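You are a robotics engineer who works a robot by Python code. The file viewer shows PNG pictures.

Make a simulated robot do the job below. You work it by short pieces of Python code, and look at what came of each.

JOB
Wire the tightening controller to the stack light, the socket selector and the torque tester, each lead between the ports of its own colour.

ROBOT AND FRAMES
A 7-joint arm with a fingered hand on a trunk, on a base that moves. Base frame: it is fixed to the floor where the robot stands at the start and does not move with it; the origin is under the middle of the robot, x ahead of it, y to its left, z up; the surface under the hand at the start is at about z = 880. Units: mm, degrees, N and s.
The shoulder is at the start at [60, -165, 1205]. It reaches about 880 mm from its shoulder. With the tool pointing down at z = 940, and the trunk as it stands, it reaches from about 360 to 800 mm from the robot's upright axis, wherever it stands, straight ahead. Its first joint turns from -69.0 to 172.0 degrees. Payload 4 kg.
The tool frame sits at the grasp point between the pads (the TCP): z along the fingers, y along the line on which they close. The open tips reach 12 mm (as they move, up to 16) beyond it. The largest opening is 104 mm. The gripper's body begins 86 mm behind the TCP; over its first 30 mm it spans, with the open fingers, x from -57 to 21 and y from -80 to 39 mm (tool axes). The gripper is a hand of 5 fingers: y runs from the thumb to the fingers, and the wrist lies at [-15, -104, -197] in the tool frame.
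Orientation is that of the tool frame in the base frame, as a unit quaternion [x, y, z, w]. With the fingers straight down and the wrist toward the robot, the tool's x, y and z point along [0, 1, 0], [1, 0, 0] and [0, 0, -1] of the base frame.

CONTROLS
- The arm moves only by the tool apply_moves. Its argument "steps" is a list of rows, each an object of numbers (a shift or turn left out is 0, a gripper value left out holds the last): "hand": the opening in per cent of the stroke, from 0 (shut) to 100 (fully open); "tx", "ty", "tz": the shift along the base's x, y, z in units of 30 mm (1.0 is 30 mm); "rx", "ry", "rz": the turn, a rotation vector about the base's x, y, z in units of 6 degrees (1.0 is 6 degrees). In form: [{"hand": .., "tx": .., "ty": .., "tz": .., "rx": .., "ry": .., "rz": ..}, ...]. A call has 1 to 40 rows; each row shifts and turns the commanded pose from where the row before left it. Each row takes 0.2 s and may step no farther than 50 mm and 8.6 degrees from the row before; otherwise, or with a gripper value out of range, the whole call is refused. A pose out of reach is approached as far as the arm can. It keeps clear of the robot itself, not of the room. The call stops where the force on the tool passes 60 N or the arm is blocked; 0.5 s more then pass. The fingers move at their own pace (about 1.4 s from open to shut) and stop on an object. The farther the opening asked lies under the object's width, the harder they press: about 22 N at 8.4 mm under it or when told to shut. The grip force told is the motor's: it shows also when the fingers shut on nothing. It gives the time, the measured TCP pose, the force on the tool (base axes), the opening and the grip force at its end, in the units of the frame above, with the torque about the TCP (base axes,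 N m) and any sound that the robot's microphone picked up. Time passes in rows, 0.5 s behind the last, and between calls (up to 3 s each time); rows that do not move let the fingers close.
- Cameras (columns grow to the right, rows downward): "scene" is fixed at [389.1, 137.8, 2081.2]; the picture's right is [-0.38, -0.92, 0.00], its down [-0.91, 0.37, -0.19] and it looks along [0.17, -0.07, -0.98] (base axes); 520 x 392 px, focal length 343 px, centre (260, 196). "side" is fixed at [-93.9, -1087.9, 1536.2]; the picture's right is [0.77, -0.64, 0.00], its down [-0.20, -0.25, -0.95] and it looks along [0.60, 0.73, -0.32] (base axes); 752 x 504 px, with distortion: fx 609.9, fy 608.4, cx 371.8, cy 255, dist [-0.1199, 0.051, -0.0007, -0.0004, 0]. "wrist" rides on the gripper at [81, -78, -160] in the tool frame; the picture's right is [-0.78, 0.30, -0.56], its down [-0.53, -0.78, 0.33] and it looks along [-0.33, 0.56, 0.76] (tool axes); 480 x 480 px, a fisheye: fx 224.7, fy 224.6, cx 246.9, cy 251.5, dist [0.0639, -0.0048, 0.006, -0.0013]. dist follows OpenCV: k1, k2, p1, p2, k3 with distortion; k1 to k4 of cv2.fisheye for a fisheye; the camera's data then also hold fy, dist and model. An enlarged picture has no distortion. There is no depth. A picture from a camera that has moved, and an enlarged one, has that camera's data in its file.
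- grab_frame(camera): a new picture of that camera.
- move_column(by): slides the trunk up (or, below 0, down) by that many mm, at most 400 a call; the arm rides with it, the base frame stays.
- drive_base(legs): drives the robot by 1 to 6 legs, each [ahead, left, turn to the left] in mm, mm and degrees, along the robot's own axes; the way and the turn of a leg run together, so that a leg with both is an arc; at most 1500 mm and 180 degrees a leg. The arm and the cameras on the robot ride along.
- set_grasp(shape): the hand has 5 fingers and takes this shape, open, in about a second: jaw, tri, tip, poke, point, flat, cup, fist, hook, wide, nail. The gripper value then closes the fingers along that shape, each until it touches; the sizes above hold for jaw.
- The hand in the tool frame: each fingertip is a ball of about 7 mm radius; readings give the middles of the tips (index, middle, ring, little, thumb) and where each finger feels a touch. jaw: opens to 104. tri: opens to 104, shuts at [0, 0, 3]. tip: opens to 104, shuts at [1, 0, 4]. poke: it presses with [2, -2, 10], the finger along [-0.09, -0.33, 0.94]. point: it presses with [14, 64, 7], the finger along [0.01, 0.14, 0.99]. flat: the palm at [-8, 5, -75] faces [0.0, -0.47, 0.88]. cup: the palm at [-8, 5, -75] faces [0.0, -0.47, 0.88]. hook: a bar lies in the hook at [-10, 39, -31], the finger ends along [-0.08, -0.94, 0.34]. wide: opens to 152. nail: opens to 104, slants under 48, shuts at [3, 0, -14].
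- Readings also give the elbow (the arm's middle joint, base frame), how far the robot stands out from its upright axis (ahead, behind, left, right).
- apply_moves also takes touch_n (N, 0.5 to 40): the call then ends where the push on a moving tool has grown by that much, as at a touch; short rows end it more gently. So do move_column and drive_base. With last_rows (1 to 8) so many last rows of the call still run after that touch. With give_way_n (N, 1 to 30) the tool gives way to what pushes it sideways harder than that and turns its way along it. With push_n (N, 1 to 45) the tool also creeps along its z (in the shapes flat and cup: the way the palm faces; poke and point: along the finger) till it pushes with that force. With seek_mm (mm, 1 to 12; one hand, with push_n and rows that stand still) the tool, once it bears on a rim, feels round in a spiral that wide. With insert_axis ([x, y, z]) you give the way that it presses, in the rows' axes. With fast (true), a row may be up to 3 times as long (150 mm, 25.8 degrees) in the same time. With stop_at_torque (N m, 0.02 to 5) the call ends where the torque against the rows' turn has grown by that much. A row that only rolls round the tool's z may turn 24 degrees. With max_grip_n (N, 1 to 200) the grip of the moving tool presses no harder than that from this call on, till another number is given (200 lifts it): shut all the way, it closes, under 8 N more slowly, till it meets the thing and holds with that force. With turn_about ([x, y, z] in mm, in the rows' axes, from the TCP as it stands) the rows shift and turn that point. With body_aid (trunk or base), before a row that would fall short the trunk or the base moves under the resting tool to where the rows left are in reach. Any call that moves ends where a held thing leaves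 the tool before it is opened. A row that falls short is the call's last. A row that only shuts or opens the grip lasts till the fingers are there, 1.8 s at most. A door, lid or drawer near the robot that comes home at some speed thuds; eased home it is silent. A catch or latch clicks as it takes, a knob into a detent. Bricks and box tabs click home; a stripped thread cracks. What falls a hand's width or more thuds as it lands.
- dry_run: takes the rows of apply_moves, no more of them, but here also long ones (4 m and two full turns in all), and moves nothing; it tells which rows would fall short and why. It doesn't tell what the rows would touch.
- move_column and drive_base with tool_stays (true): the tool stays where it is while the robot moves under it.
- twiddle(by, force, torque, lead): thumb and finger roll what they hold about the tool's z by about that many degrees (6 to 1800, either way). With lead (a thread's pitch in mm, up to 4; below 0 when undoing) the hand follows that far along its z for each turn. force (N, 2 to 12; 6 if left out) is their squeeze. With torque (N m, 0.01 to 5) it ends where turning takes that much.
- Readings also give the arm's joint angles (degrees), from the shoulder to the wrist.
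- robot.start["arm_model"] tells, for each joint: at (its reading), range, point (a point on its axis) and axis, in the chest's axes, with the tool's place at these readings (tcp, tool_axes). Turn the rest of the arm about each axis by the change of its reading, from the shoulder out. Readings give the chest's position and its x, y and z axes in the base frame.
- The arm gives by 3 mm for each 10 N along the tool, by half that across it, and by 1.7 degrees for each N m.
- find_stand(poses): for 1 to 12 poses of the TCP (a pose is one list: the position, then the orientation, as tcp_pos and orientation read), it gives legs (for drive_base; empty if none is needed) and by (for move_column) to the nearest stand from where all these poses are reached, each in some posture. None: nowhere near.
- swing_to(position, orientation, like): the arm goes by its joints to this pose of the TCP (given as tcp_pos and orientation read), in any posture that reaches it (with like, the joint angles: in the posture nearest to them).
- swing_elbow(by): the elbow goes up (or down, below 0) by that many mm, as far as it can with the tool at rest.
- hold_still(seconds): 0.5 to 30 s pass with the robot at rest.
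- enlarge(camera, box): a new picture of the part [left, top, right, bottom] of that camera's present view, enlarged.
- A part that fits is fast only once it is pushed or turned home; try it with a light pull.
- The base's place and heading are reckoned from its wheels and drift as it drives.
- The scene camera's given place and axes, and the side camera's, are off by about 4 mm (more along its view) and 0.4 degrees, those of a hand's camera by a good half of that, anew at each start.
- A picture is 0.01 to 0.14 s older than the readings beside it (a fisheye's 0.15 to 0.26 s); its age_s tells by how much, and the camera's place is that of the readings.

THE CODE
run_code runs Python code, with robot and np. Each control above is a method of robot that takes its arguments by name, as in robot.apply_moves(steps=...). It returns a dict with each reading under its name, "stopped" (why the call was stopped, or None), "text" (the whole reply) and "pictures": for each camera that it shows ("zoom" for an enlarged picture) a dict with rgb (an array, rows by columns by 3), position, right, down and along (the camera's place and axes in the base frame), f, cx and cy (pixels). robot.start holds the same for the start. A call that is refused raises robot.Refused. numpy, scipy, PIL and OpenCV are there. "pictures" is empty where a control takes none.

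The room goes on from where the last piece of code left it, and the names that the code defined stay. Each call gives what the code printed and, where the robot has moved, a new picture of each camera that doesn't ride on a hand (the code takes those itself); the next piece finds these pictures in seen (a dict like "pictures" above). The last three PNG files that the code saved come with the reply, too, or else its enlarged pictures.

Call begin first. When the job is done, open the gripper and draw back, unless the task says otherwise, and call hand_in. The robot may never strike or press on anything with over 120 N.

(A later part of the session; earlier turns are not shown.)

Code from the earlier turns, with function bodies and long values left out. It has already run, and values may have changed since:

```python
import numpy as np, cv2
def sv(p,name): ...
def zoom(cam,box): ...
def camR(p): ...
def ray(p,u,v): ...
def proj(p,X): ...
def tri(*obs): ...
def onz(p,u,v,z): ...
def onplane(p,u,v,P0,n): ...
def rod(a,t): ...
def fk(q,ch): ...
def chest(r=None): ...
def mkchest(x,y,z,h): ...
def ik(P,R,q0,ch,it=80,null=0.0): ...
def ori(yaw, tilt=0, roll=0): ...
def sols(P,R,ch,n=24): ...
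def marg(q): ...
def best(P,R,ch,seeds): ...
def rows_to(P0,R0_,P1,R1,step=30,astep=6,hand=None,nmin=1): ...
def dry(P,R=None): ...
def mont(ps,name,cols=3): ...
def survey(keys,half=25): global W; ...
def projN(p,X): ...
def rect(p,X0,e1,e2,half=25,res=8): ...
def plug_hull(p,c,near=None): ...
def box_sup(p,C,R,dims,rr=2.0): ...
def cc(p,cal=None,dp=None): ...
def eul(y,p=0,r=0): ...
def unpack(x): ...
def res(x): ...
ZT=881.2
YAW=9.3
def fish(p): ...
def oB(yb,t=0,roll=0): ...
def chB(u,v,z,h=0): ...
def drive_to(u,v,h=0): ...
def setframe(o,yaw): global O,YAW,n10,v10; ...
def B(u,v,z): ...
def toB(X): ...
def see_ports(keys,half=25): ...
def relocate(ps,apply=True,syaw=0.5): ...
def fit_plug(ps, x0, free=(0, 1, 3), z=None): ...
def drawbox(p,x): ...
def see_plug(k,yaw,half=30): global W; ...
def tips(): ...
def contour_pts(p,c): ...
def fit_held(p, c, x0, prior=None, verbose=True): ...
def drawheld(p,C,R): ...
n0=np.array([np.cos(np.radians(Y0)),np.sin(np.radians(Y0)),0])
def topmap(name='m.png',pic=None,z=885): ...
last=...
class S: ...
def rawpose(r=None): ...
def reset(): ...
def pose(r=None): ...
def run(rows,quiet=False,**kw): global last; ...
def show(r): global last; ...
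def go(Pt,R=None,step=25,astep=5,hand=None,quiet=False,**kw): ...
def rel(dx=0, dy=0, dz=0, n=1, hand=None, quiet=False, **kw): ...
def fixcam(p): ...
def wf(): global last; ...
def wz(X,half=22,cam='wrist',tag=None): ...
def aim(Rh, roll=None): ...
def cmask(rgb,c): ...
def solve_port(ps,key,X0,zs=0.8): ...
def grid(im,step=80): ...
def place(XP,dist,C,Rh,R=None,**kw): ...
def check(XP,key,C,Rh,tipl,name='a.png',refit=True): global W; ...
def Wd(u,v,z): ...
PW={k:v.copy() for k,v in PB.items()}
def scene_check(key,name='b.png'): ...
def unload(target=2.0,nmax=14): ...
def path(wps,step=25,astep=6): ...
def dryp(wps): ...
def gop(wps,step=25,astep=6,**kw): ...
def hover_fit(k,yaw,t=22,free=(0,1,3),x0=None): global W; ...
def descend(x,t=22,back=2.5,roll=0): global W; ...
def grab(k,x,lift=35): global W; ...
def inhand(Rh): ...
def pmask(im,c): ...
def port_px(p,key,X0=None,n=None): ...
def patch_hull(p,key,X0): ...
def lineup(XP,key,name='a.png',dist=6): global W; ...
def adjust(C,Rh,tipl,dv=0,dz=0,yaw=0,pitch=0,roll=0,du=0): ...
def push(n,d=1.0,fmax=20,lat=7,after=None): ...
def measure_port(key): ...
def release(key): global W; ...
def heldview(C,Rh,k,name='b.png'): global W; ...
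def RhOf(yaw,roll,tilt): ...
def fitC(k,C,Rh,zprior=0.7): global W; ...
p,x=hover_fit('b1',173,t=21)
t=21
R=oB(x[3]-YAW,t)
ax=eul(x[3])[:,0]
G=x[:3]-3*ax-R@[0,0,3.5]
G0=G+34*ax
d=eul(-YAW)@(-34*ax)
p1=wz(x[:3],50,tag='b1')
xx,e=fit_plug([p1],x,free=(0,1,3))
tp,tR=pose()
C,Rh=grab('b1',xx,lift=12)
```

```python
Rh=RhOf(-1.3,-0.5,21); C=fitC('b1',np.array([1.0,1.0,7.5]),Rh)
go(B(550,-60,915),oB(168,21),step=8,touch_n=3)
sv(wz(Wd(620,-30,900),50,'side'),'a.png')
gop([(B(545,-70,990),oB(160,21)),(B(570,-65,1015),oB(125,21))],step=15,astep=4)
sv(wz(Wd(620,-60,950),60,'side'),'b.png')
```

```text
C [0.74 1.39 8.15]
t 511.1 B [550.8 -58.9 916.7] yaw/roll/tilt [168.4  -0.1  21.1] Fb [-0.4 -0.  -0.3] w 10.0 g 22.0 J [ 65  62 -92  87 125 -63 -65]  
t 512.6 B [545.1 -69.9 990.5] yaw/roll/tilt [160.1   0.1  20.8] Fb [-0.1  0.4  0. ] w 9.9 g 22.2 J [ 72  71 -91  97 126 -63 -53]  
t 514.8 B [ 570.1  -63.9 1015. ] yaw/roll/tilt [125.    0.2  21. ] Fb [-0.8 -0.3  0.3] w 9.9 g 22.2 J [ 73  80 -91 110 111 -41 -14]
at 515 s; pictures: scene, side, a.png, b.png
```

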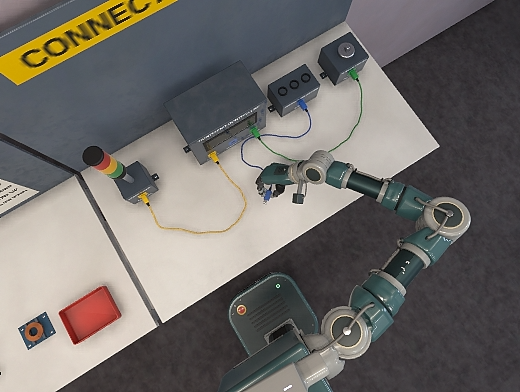

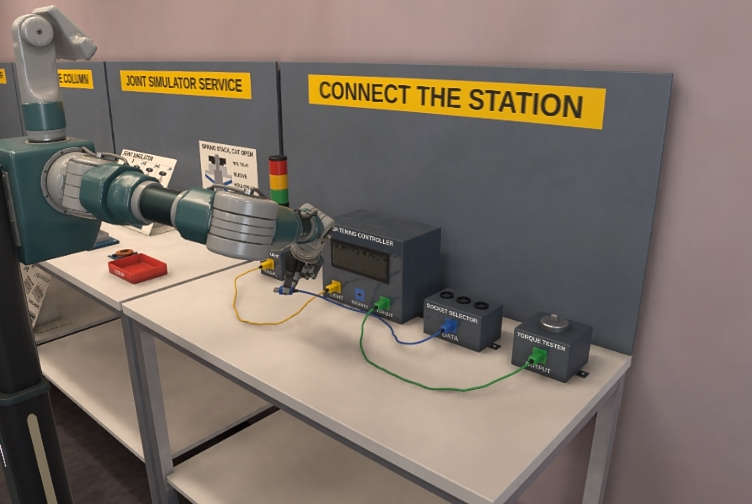

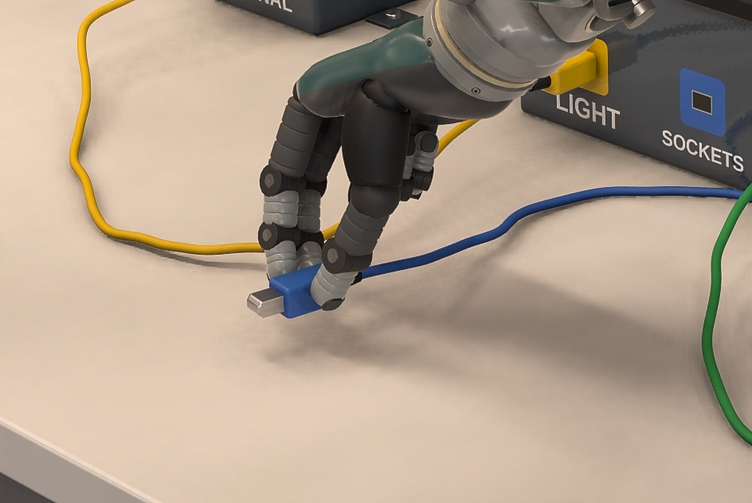

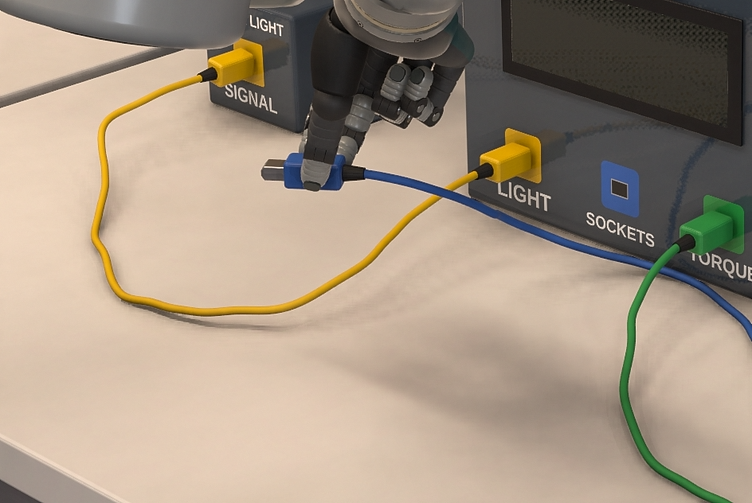

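```python
Ri=aim(Rh)
wps=[(B(610,-50,1010),oB(90,21)),(B(650,-50,1000),oB(45,21)),(B(690,-69,971),Ri)]
dryp(wps+[(B(790,-69,933),Ri)])
gop(wps,step=15,astep=4); tips()
print([l for l in last['text'].split('\n') if 'allow' in l])
heldview(C,Rh,'b1','c.png')
sv(wz(Wd(680,-100,930),60,'side'),'b.png')
```

```text
every row is in reach
t 517.0 B [ 610.   -48.5 1010.6] yaw/roll/tilt [90.  -0.3 21.2] Fb [ 0.1 -0.1  0.5] w 9.9 g 22.5 J [ 71  78 -92 120  54 -36  64]  
t 519.8 B [ 651.3  -50.  1000. ] yaw/roll/tilt [44.9 -0.1 21.1] Fb [-0.9 -0.1  0. ] w 9.9 g 22.1 J [ 66  63 -87 122  28 -76 121]  
t 522.5 B [690.1 -68.9 970.1] yaw/roll/tilt [-1.4 -0.6 21.1] Fb [ 0.2 -0.   0. ] w 9.9 g 22.2 J [  61   43  -80  101   32 -107  152]  
[[8.4, 12.3, 3.4], [-8.6, 14.4, 3.8], [-24.4, -4.3, -65.6], [-37.3, -6.6, -70.3], [-1.2, -12.8, 2.2]] [[8.0, 9.6, 4.3], [-8.1, 9.8, 3.8], None, None, [-1.0, -8.4, 2.1]]
["joints allow a turn about the tool's z of: [30.0, -150.0]"]
wrist slopes 0.42 -0.03
side dir in plug [ 0.64  0.66 -0.38]
at 523 s; pictures: scene, side, c.png, b.png
```

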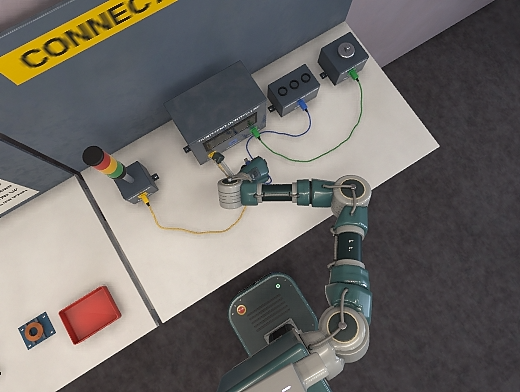

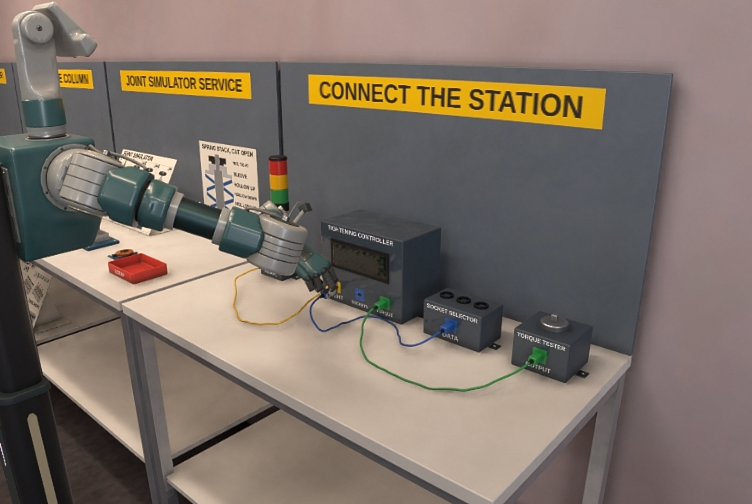

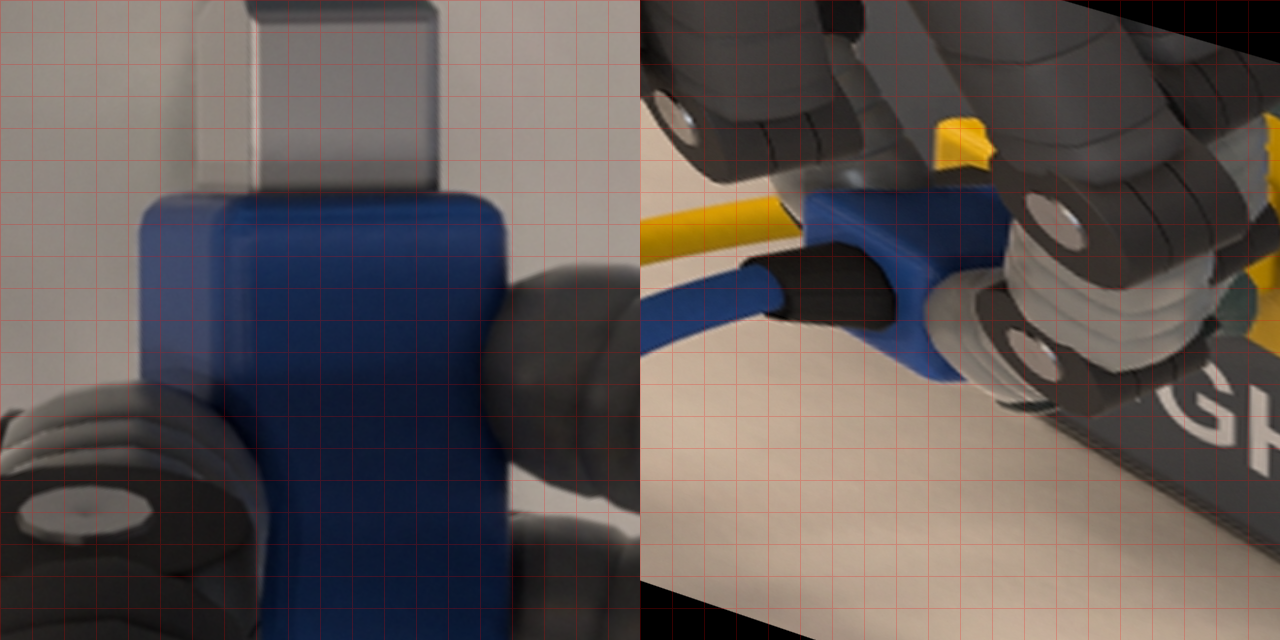

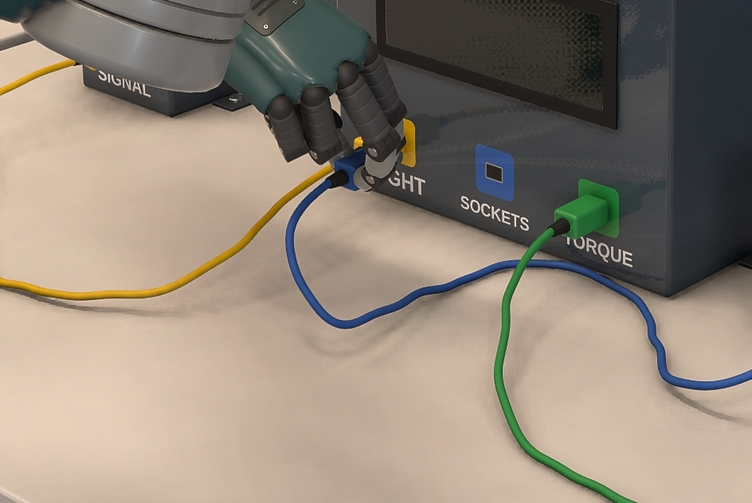

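```python
XP,ps=measure_port('Bc')
C=fitC('b1',C,Rh)
XP[2]=max(XP[2],925.8)
C2=np.array([1.0,1.3,7.9]); 
place(XP,15.9+14+16,C2,Rh,Ri,step=8,touch_n=3)
place(XP,15.9+14+6,C2,Rh,Ri,step=3,touch_n=3)
lineup(XP,'Bc')
```

```text
Bc bench [807.85 -70.69 924.27] yaw 0.29 size 32.23 cost 8.5 [array([32.2, 32.5]), array([32.1, 32.4]), array([32. , 32.4]), array([31.8, 31.8])]
Bc bench [809.12 -72.14 920.54] yaw 0.25 size 32.73 cost 5.2 [array([32.5, 32.8]), array([32.6, 32.8]), array([32.6, 32.8]), array([32.4, 32.6])]
C [ 39.66 -17.1  -35.54]
t 531.0 B [757.2 -67.8 931. ] yaw/roll/tilt [-1.1 -0.6 21.2] Fb [ 0.   0.2 -0.1] w 10.0 g 22.2 J [ 63  34 -82  81  30 -97 147]  
t 532.2 B [768.4 -68.7 931.2] yaw/roll/tilt [-1.1 -0.6 21.2] Fb [-0.8  0.4 -0.9] w 10.0 g 21.4 J [ 63  33 -82  78  30 -96 146]  
slopes dv/dz: wrist 0.43 scene 0.12; du/dz: wrist -0.12 scene -0.35; 16 px/mm
at 533 s; pictures: scene, side, a.png
```

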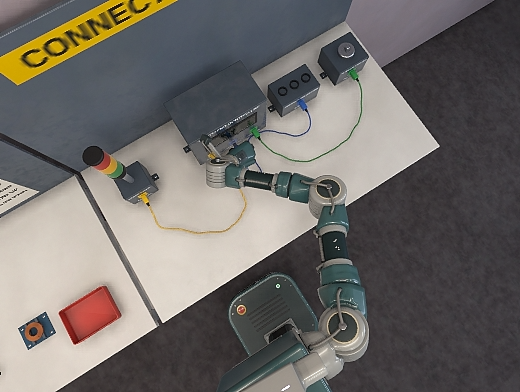

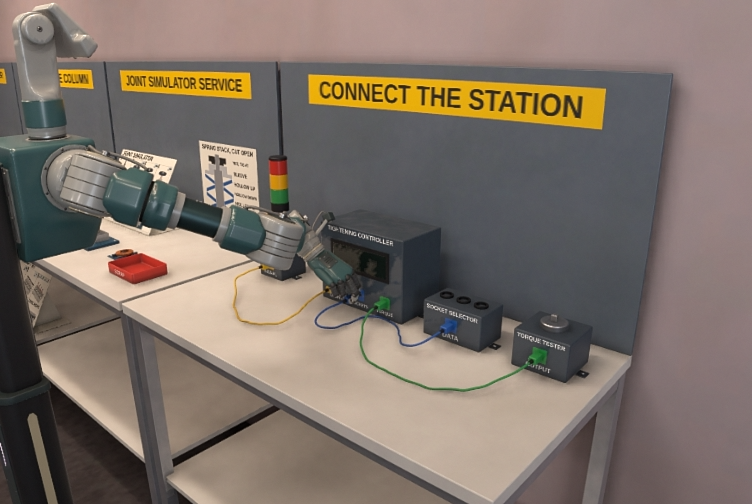

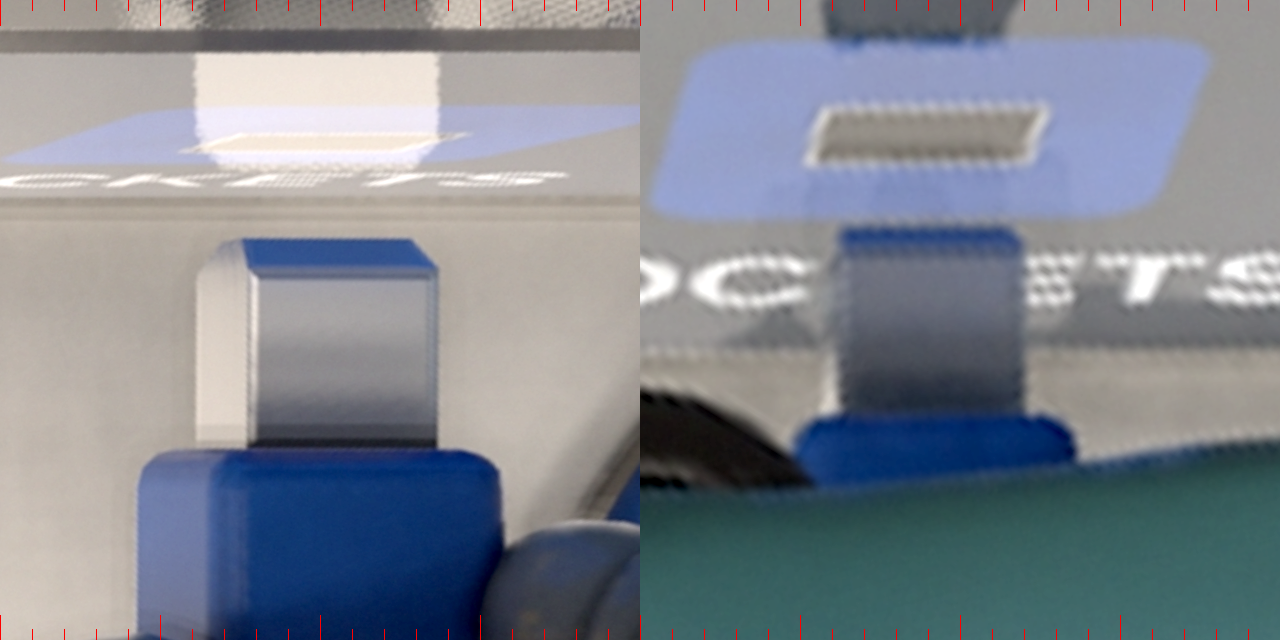

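```python
C=C2
rel(2.5,0,1.4,n=2,quiet=True)
lineup(XP,'Bc','b.png')
push(8,1.5,7); tips()
lineup(XP,'Bc')
```

```text
slopes dv/dz: wrist 0.42 scene 0.12; du/dz: wrist -0.10 scene -0.35; 16 px/mm
0 [772.9 -68.8 932.9] F [-0.3  0.3 -0.3] T [0.0, 0.03, -0.01] w 10.3 []
1 [772.8 -70.7 933.8] F [-0.3  0.2 -0.7] T [0.01, -0.01, 0.03] w 10.3 []
2 [773.3 -70.7 934.1] F [-0.9 -0.2 -0.2] T [0.01, 0.04, 0.0] w 9.8 []
3 [776.2 -69.9 932.2] F [-0.8  1.2 -0.4] T [0.0, 0.0, 0.0] w 9.8 []
4 [778.6 -69.9 933.7] F [-2.2  0.8 -1.3] T [-0.03, 0.05, -0.01] w 9.8 []
5 [778.8 -70.3 932.9] F [-3.8  0.1 -0.8] T [0.02, 0.03, 0.05] w 9.9 []
6 [779.1 -69.2 933.7] F [-5.1  0.8 -1.1] T [0.01, 0.09, 0.0] w 10.2 []
7 [782.6 -71.  933.4] F [-4.2  1.3 -0.5] T [0.0, 0.04, 0.05] w 10.2 []
[[8.4, 12.3, 3.4], [-8.6, 14.4, 3.8], [-24.4, -4.3, -65.6], [-37.3, -6.6, -70.3], [-2.8, -12.9, 3.2]] [[7.8, 9.6, 3.9], [-8.7, 10.5, 3.6], None, None, [-1.5, -9.1, 3.3]]
slopes dv/dz: wrist 0.42 scene 0.12; du/dz: wrist -0.04 scene -0.35; 16 px/mm
at 541 s; pictures: scene, side, b.png, a.png
```

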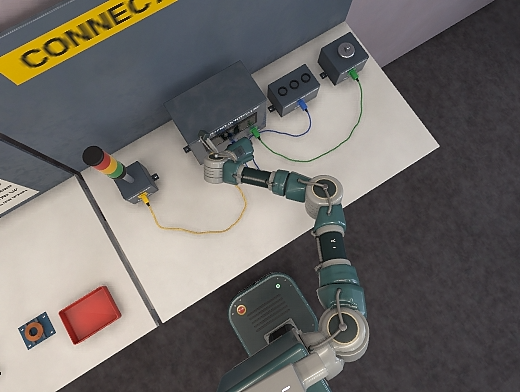

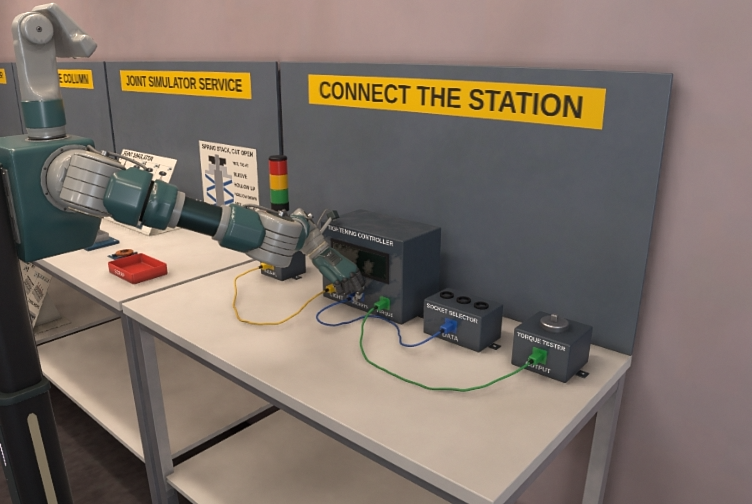

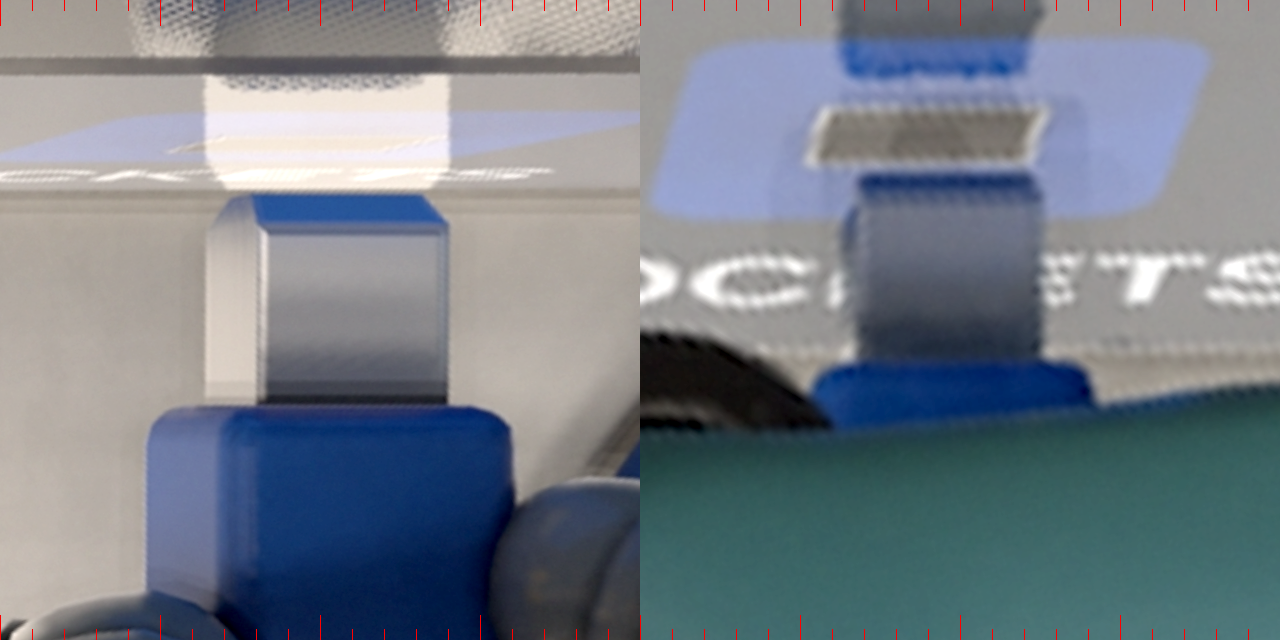

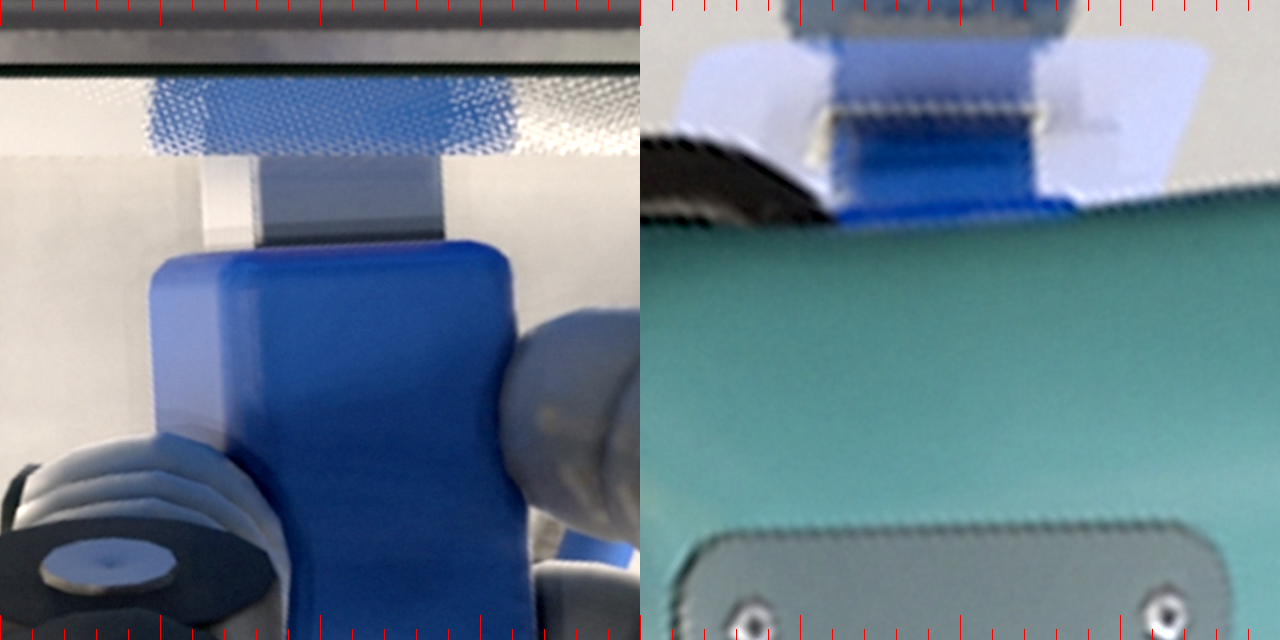

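```python
rel(0,0.8,0,quiet=True)
push(14,1.4,21,after=2); tips()
```

```text
0 [782.2 -69.5 933.4] F [-5.3  0.5  0.1] T [0.0, 0.07, 0.04] w 10.3 []
1 [782.7 -69.4 933.3] F [-7.1  1.2 -0.1] T [-0.02, 0.06, 0.04] w 10.3 []
2 [784.8 -70.7 933.6] F [-9.1  1.6  0.3] T [0.0, 0.06, -0.01] w 10.2 []
3 [785.3 -70.6 933.5] F [-10.6   0.8   0.7] T [0.01, 0.06, 0.04] w 10.3 []
4 [785.3 -69.6 933. ] F [-13.    1.6   1. ] T [-0.03, 0.04, -0.04] w 10.3 []
5 [785.5 -69.6 933.1] F [-14.2   1.4   1.4] T [-0.03, 0.08, 0.03] w 10.3 []
6 [789.  -70.4 932.6] F [-13.1   1.2   0.5] T [0.01, 0.1, -0.01] w 10.1 ['heard: snap']
7 [789.1 -70.3 932.4] F [-14.3   1.8   1.6] T [-0.05, 0.05, -0.03] w 10.1 []
8 [789.3 -70.  932.6] F [-16.6   1.5   0.1] T [0.0, 0.07, -0.04] w 10.1 []
[[9.2, 13.5, 4.0], [-8.6, 14.4, 3.8], [-24.4, -4.3, -65.6], [-37.3, -6.6, -70.3], [-1.0, -13.3, 3.2]] [[8.4, 9.0, 4.4], [-9.1, 8.9, 4.0], None, None, [-1.2, -9.4, 2.6]]
at 548 s; pictures: scene, side
```

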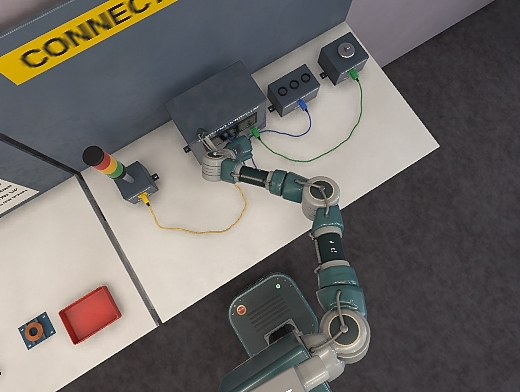

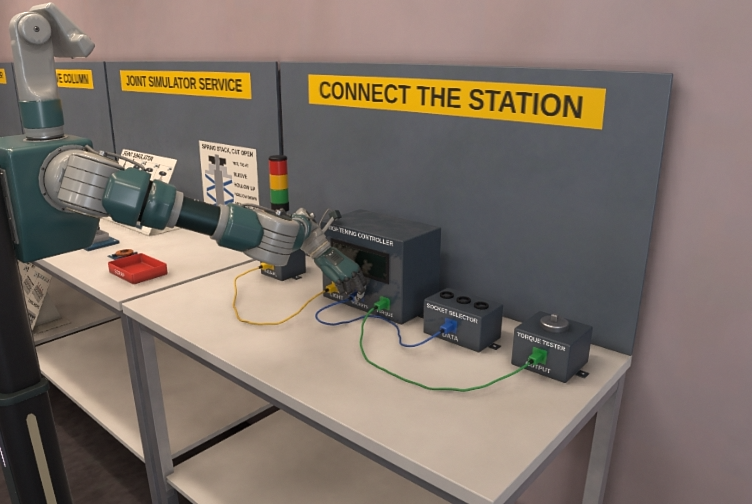

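```python
release('Bc')
r=go(B(660,-100,1130),oB(20,15))
r=robot.move_column(by=80); show(r); reset()
r=robot.drive_base(legs=[[-200,0,0]]); show(r); reset()
rel(hand=100)
r=robot.hold_still(seconds=3); show(r)
PW['Ys']=np.array([807,289,926.])
ims=[wz(Wd(*PW[k])-n0*14,14,'side')['rgb'][40:460,100:640] for k in['Ys','Yc','Bc','Gc','Bs','Gt']]
mont(ims,'b.png',3)
topmap()
```

```text
[788.9 -69.9 932.4] [-13.8   1.3   1.2] None
[788.8 -69.1 931.9] [-11.    0.8   0. ] None
[788.4 -69.1 931.8] [-6.6  1.7  0.1] None
[787.3 -68.7 932.5] [-1.6  1.1 -2.6] None
[787.1 -68.8 932.6] [ 1.5  1.3 -3.4] None
[786.8 -68.8 932.8] [ 4.6  2.4 -3.9] None
0 [787.3 -68.9 932.9] F [ 1.6  2.1 -3.2] T [0.0, 0.01, 0.05] w 10.0 []
t 557.0 B [786.9 -68.8 933. ] yaw/roll/tilt [-1.2 -0.5 21.3] Fb [-0.2  0.3  0.5] w 35.4 g 0.0 J [ 64  31 -82  73  30 -93 144]  
t 558.5 B [774.5 -69.9 957.1] yaw/roll/tilt [-1.2 -0.5 21.3] Fb [0.1 0.2 0.1] w 35.4 g 0.0 J [ 65  33 -80  79  31 -98 144]  
t 561.0 B [ 707.9  -68.8 1006.3] yaw/roll/tilt [-1.2 -0.5 21.3] Fb [-0.1  0.2 -0.4] w 35.5 g 0.0 J [  66   42  -79  100   34 -109  149]  
t 563.6 B [ 658.5 -101.4 1130. ] yaw/roll/tilt [20.1  0.1 14.9] Fb [0.1 0.1 0.7] w 35.5 g 0.0 J [  76   58  -72  118   47 -108  124]  
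t 565.1 B [ 659.2 -101.9 1210. ] yaw/roll/tilt [20.1  0.2 14.8] Fb [ 0.6 -0.1 -1.1] w 35.5 g 0.0 J [  76   58  -73  118   47 -108  124]  
t 567.3 B [ 463.2  -98.2 1210.1] yaw/roll/tilt [20.3  0.2 14.9] Fb [ 0.7 -0.7  0. ] w 35.5 g 0.0 J [  76   58  -73  118   47 -108  124]  
t 572.5 B [ 463.2  -98.  1210. ] yaw/roll/tilt [20.3  0.2 14.9] Fb [-0.1  0.5  0.4] w 96.2 g 0.0 J [  76   58  -73  118   47 -108  124]  
t 576.0 B [ 463.2  -98.1 1210. ] yaw/roll/tilt [20.3  0.2 14.9] Fb [-0.4  0.5  0.4] w 96.2 g 0.0 J [  76   58  -73  118   47 -108  124]
at 582 s; pictures: scene, side, a.png, b.png, m.png
```

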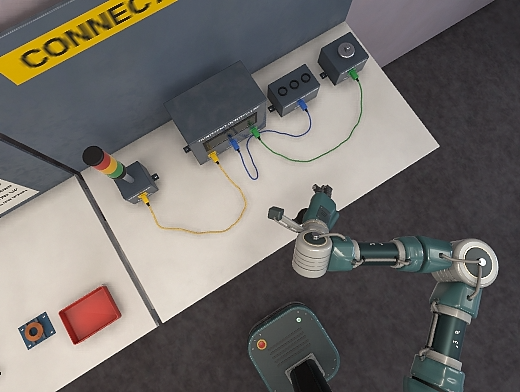

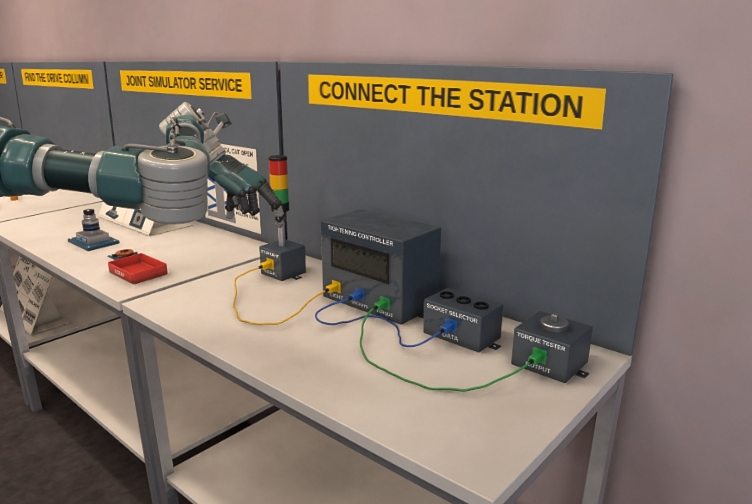

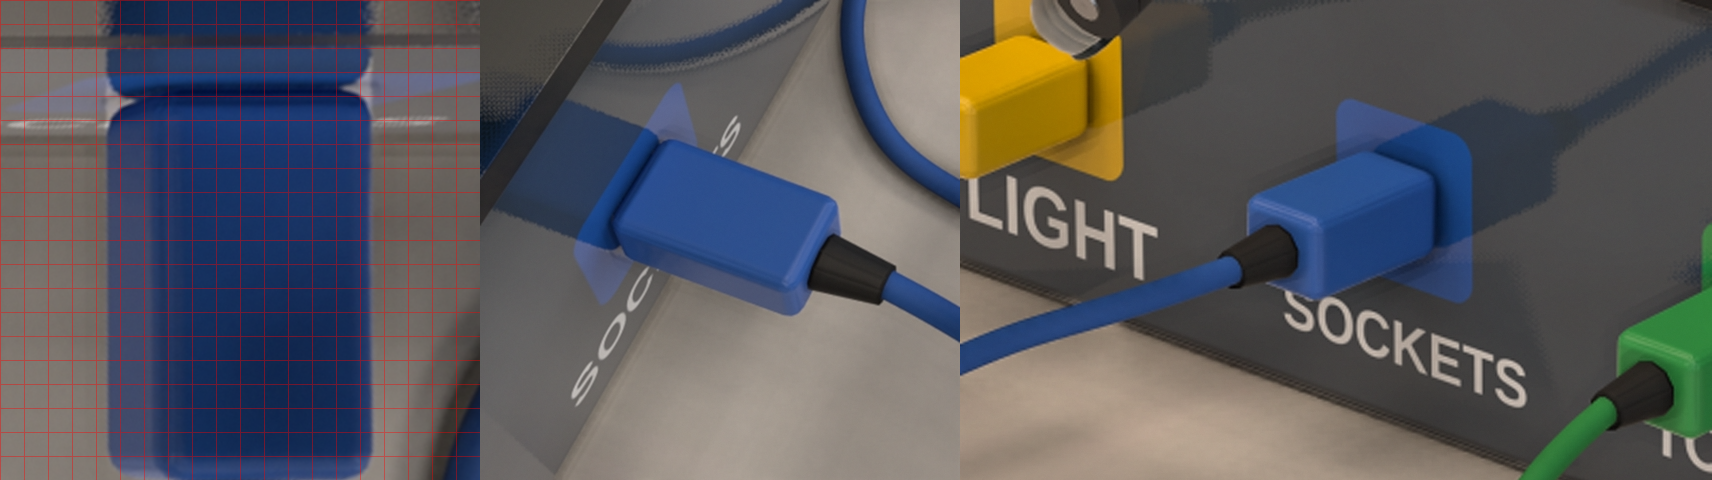

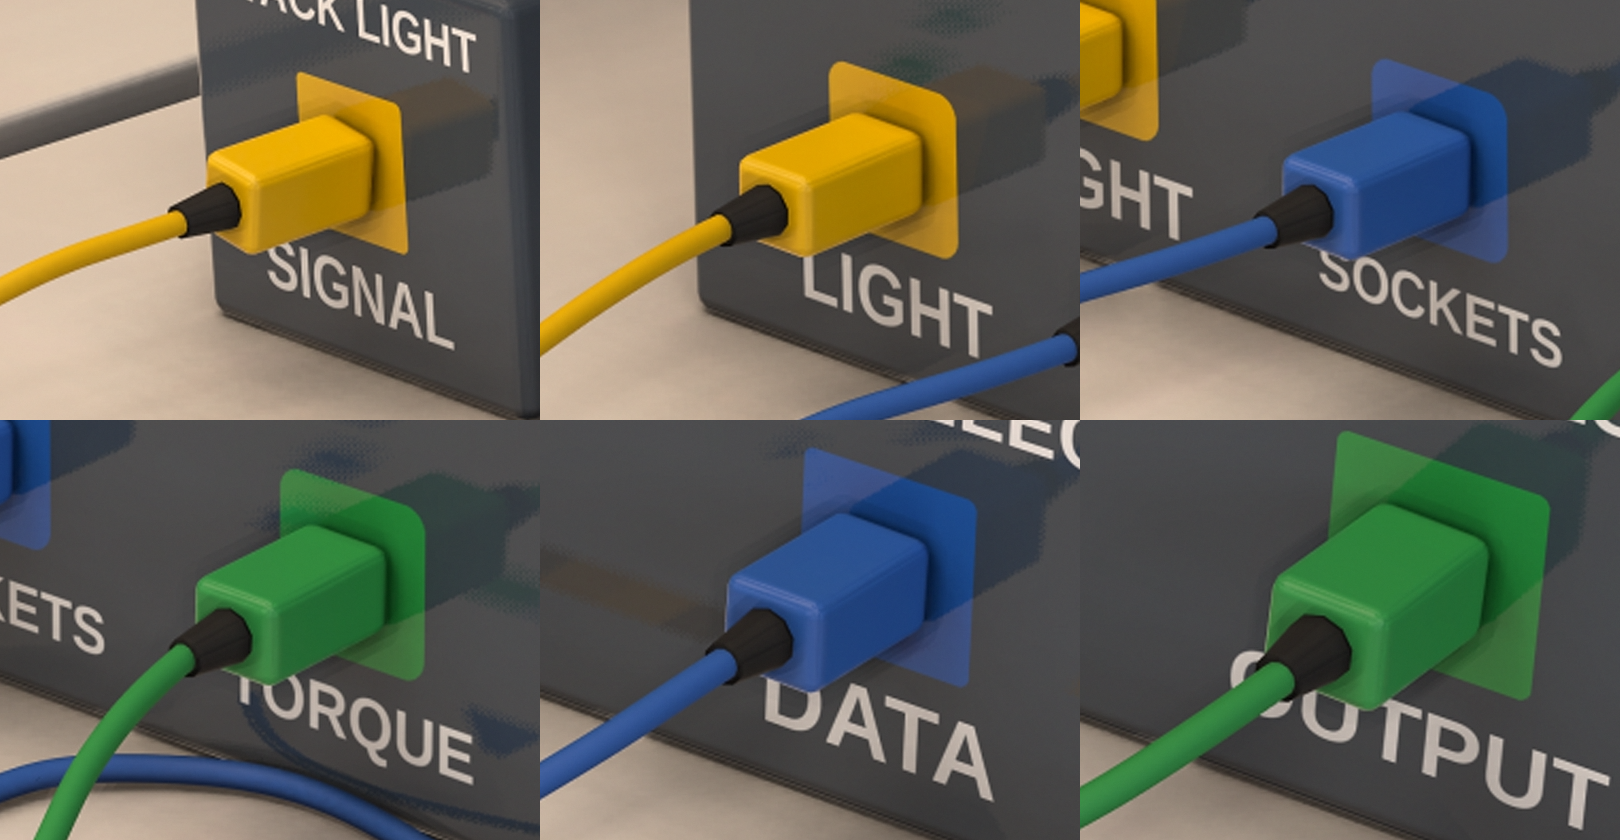

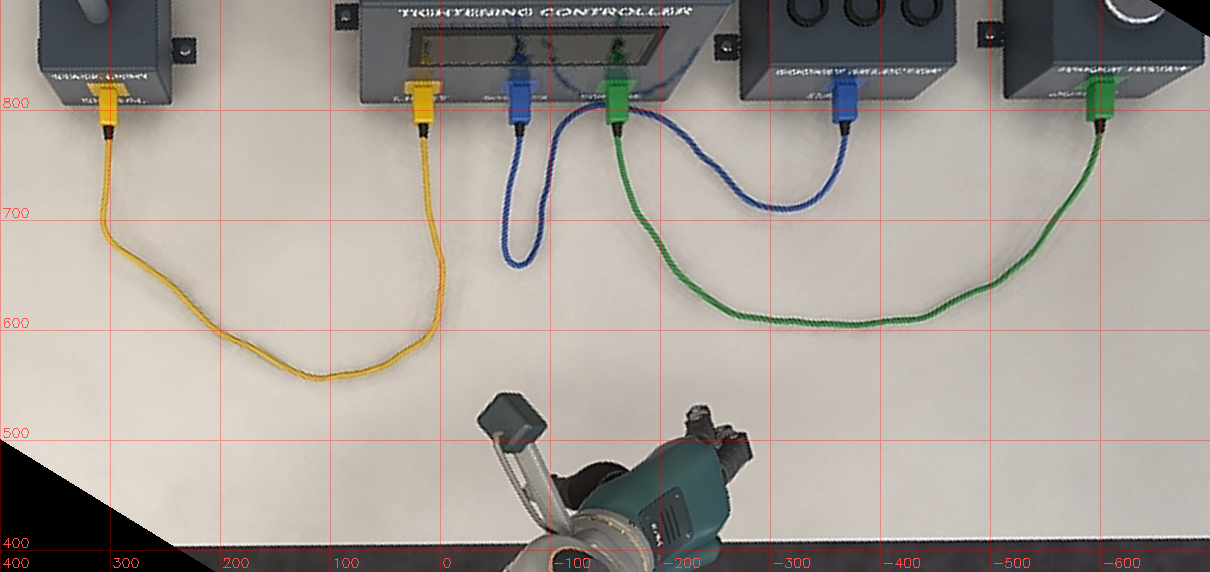

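Request:
hand_in()

```text
Handed in.
```

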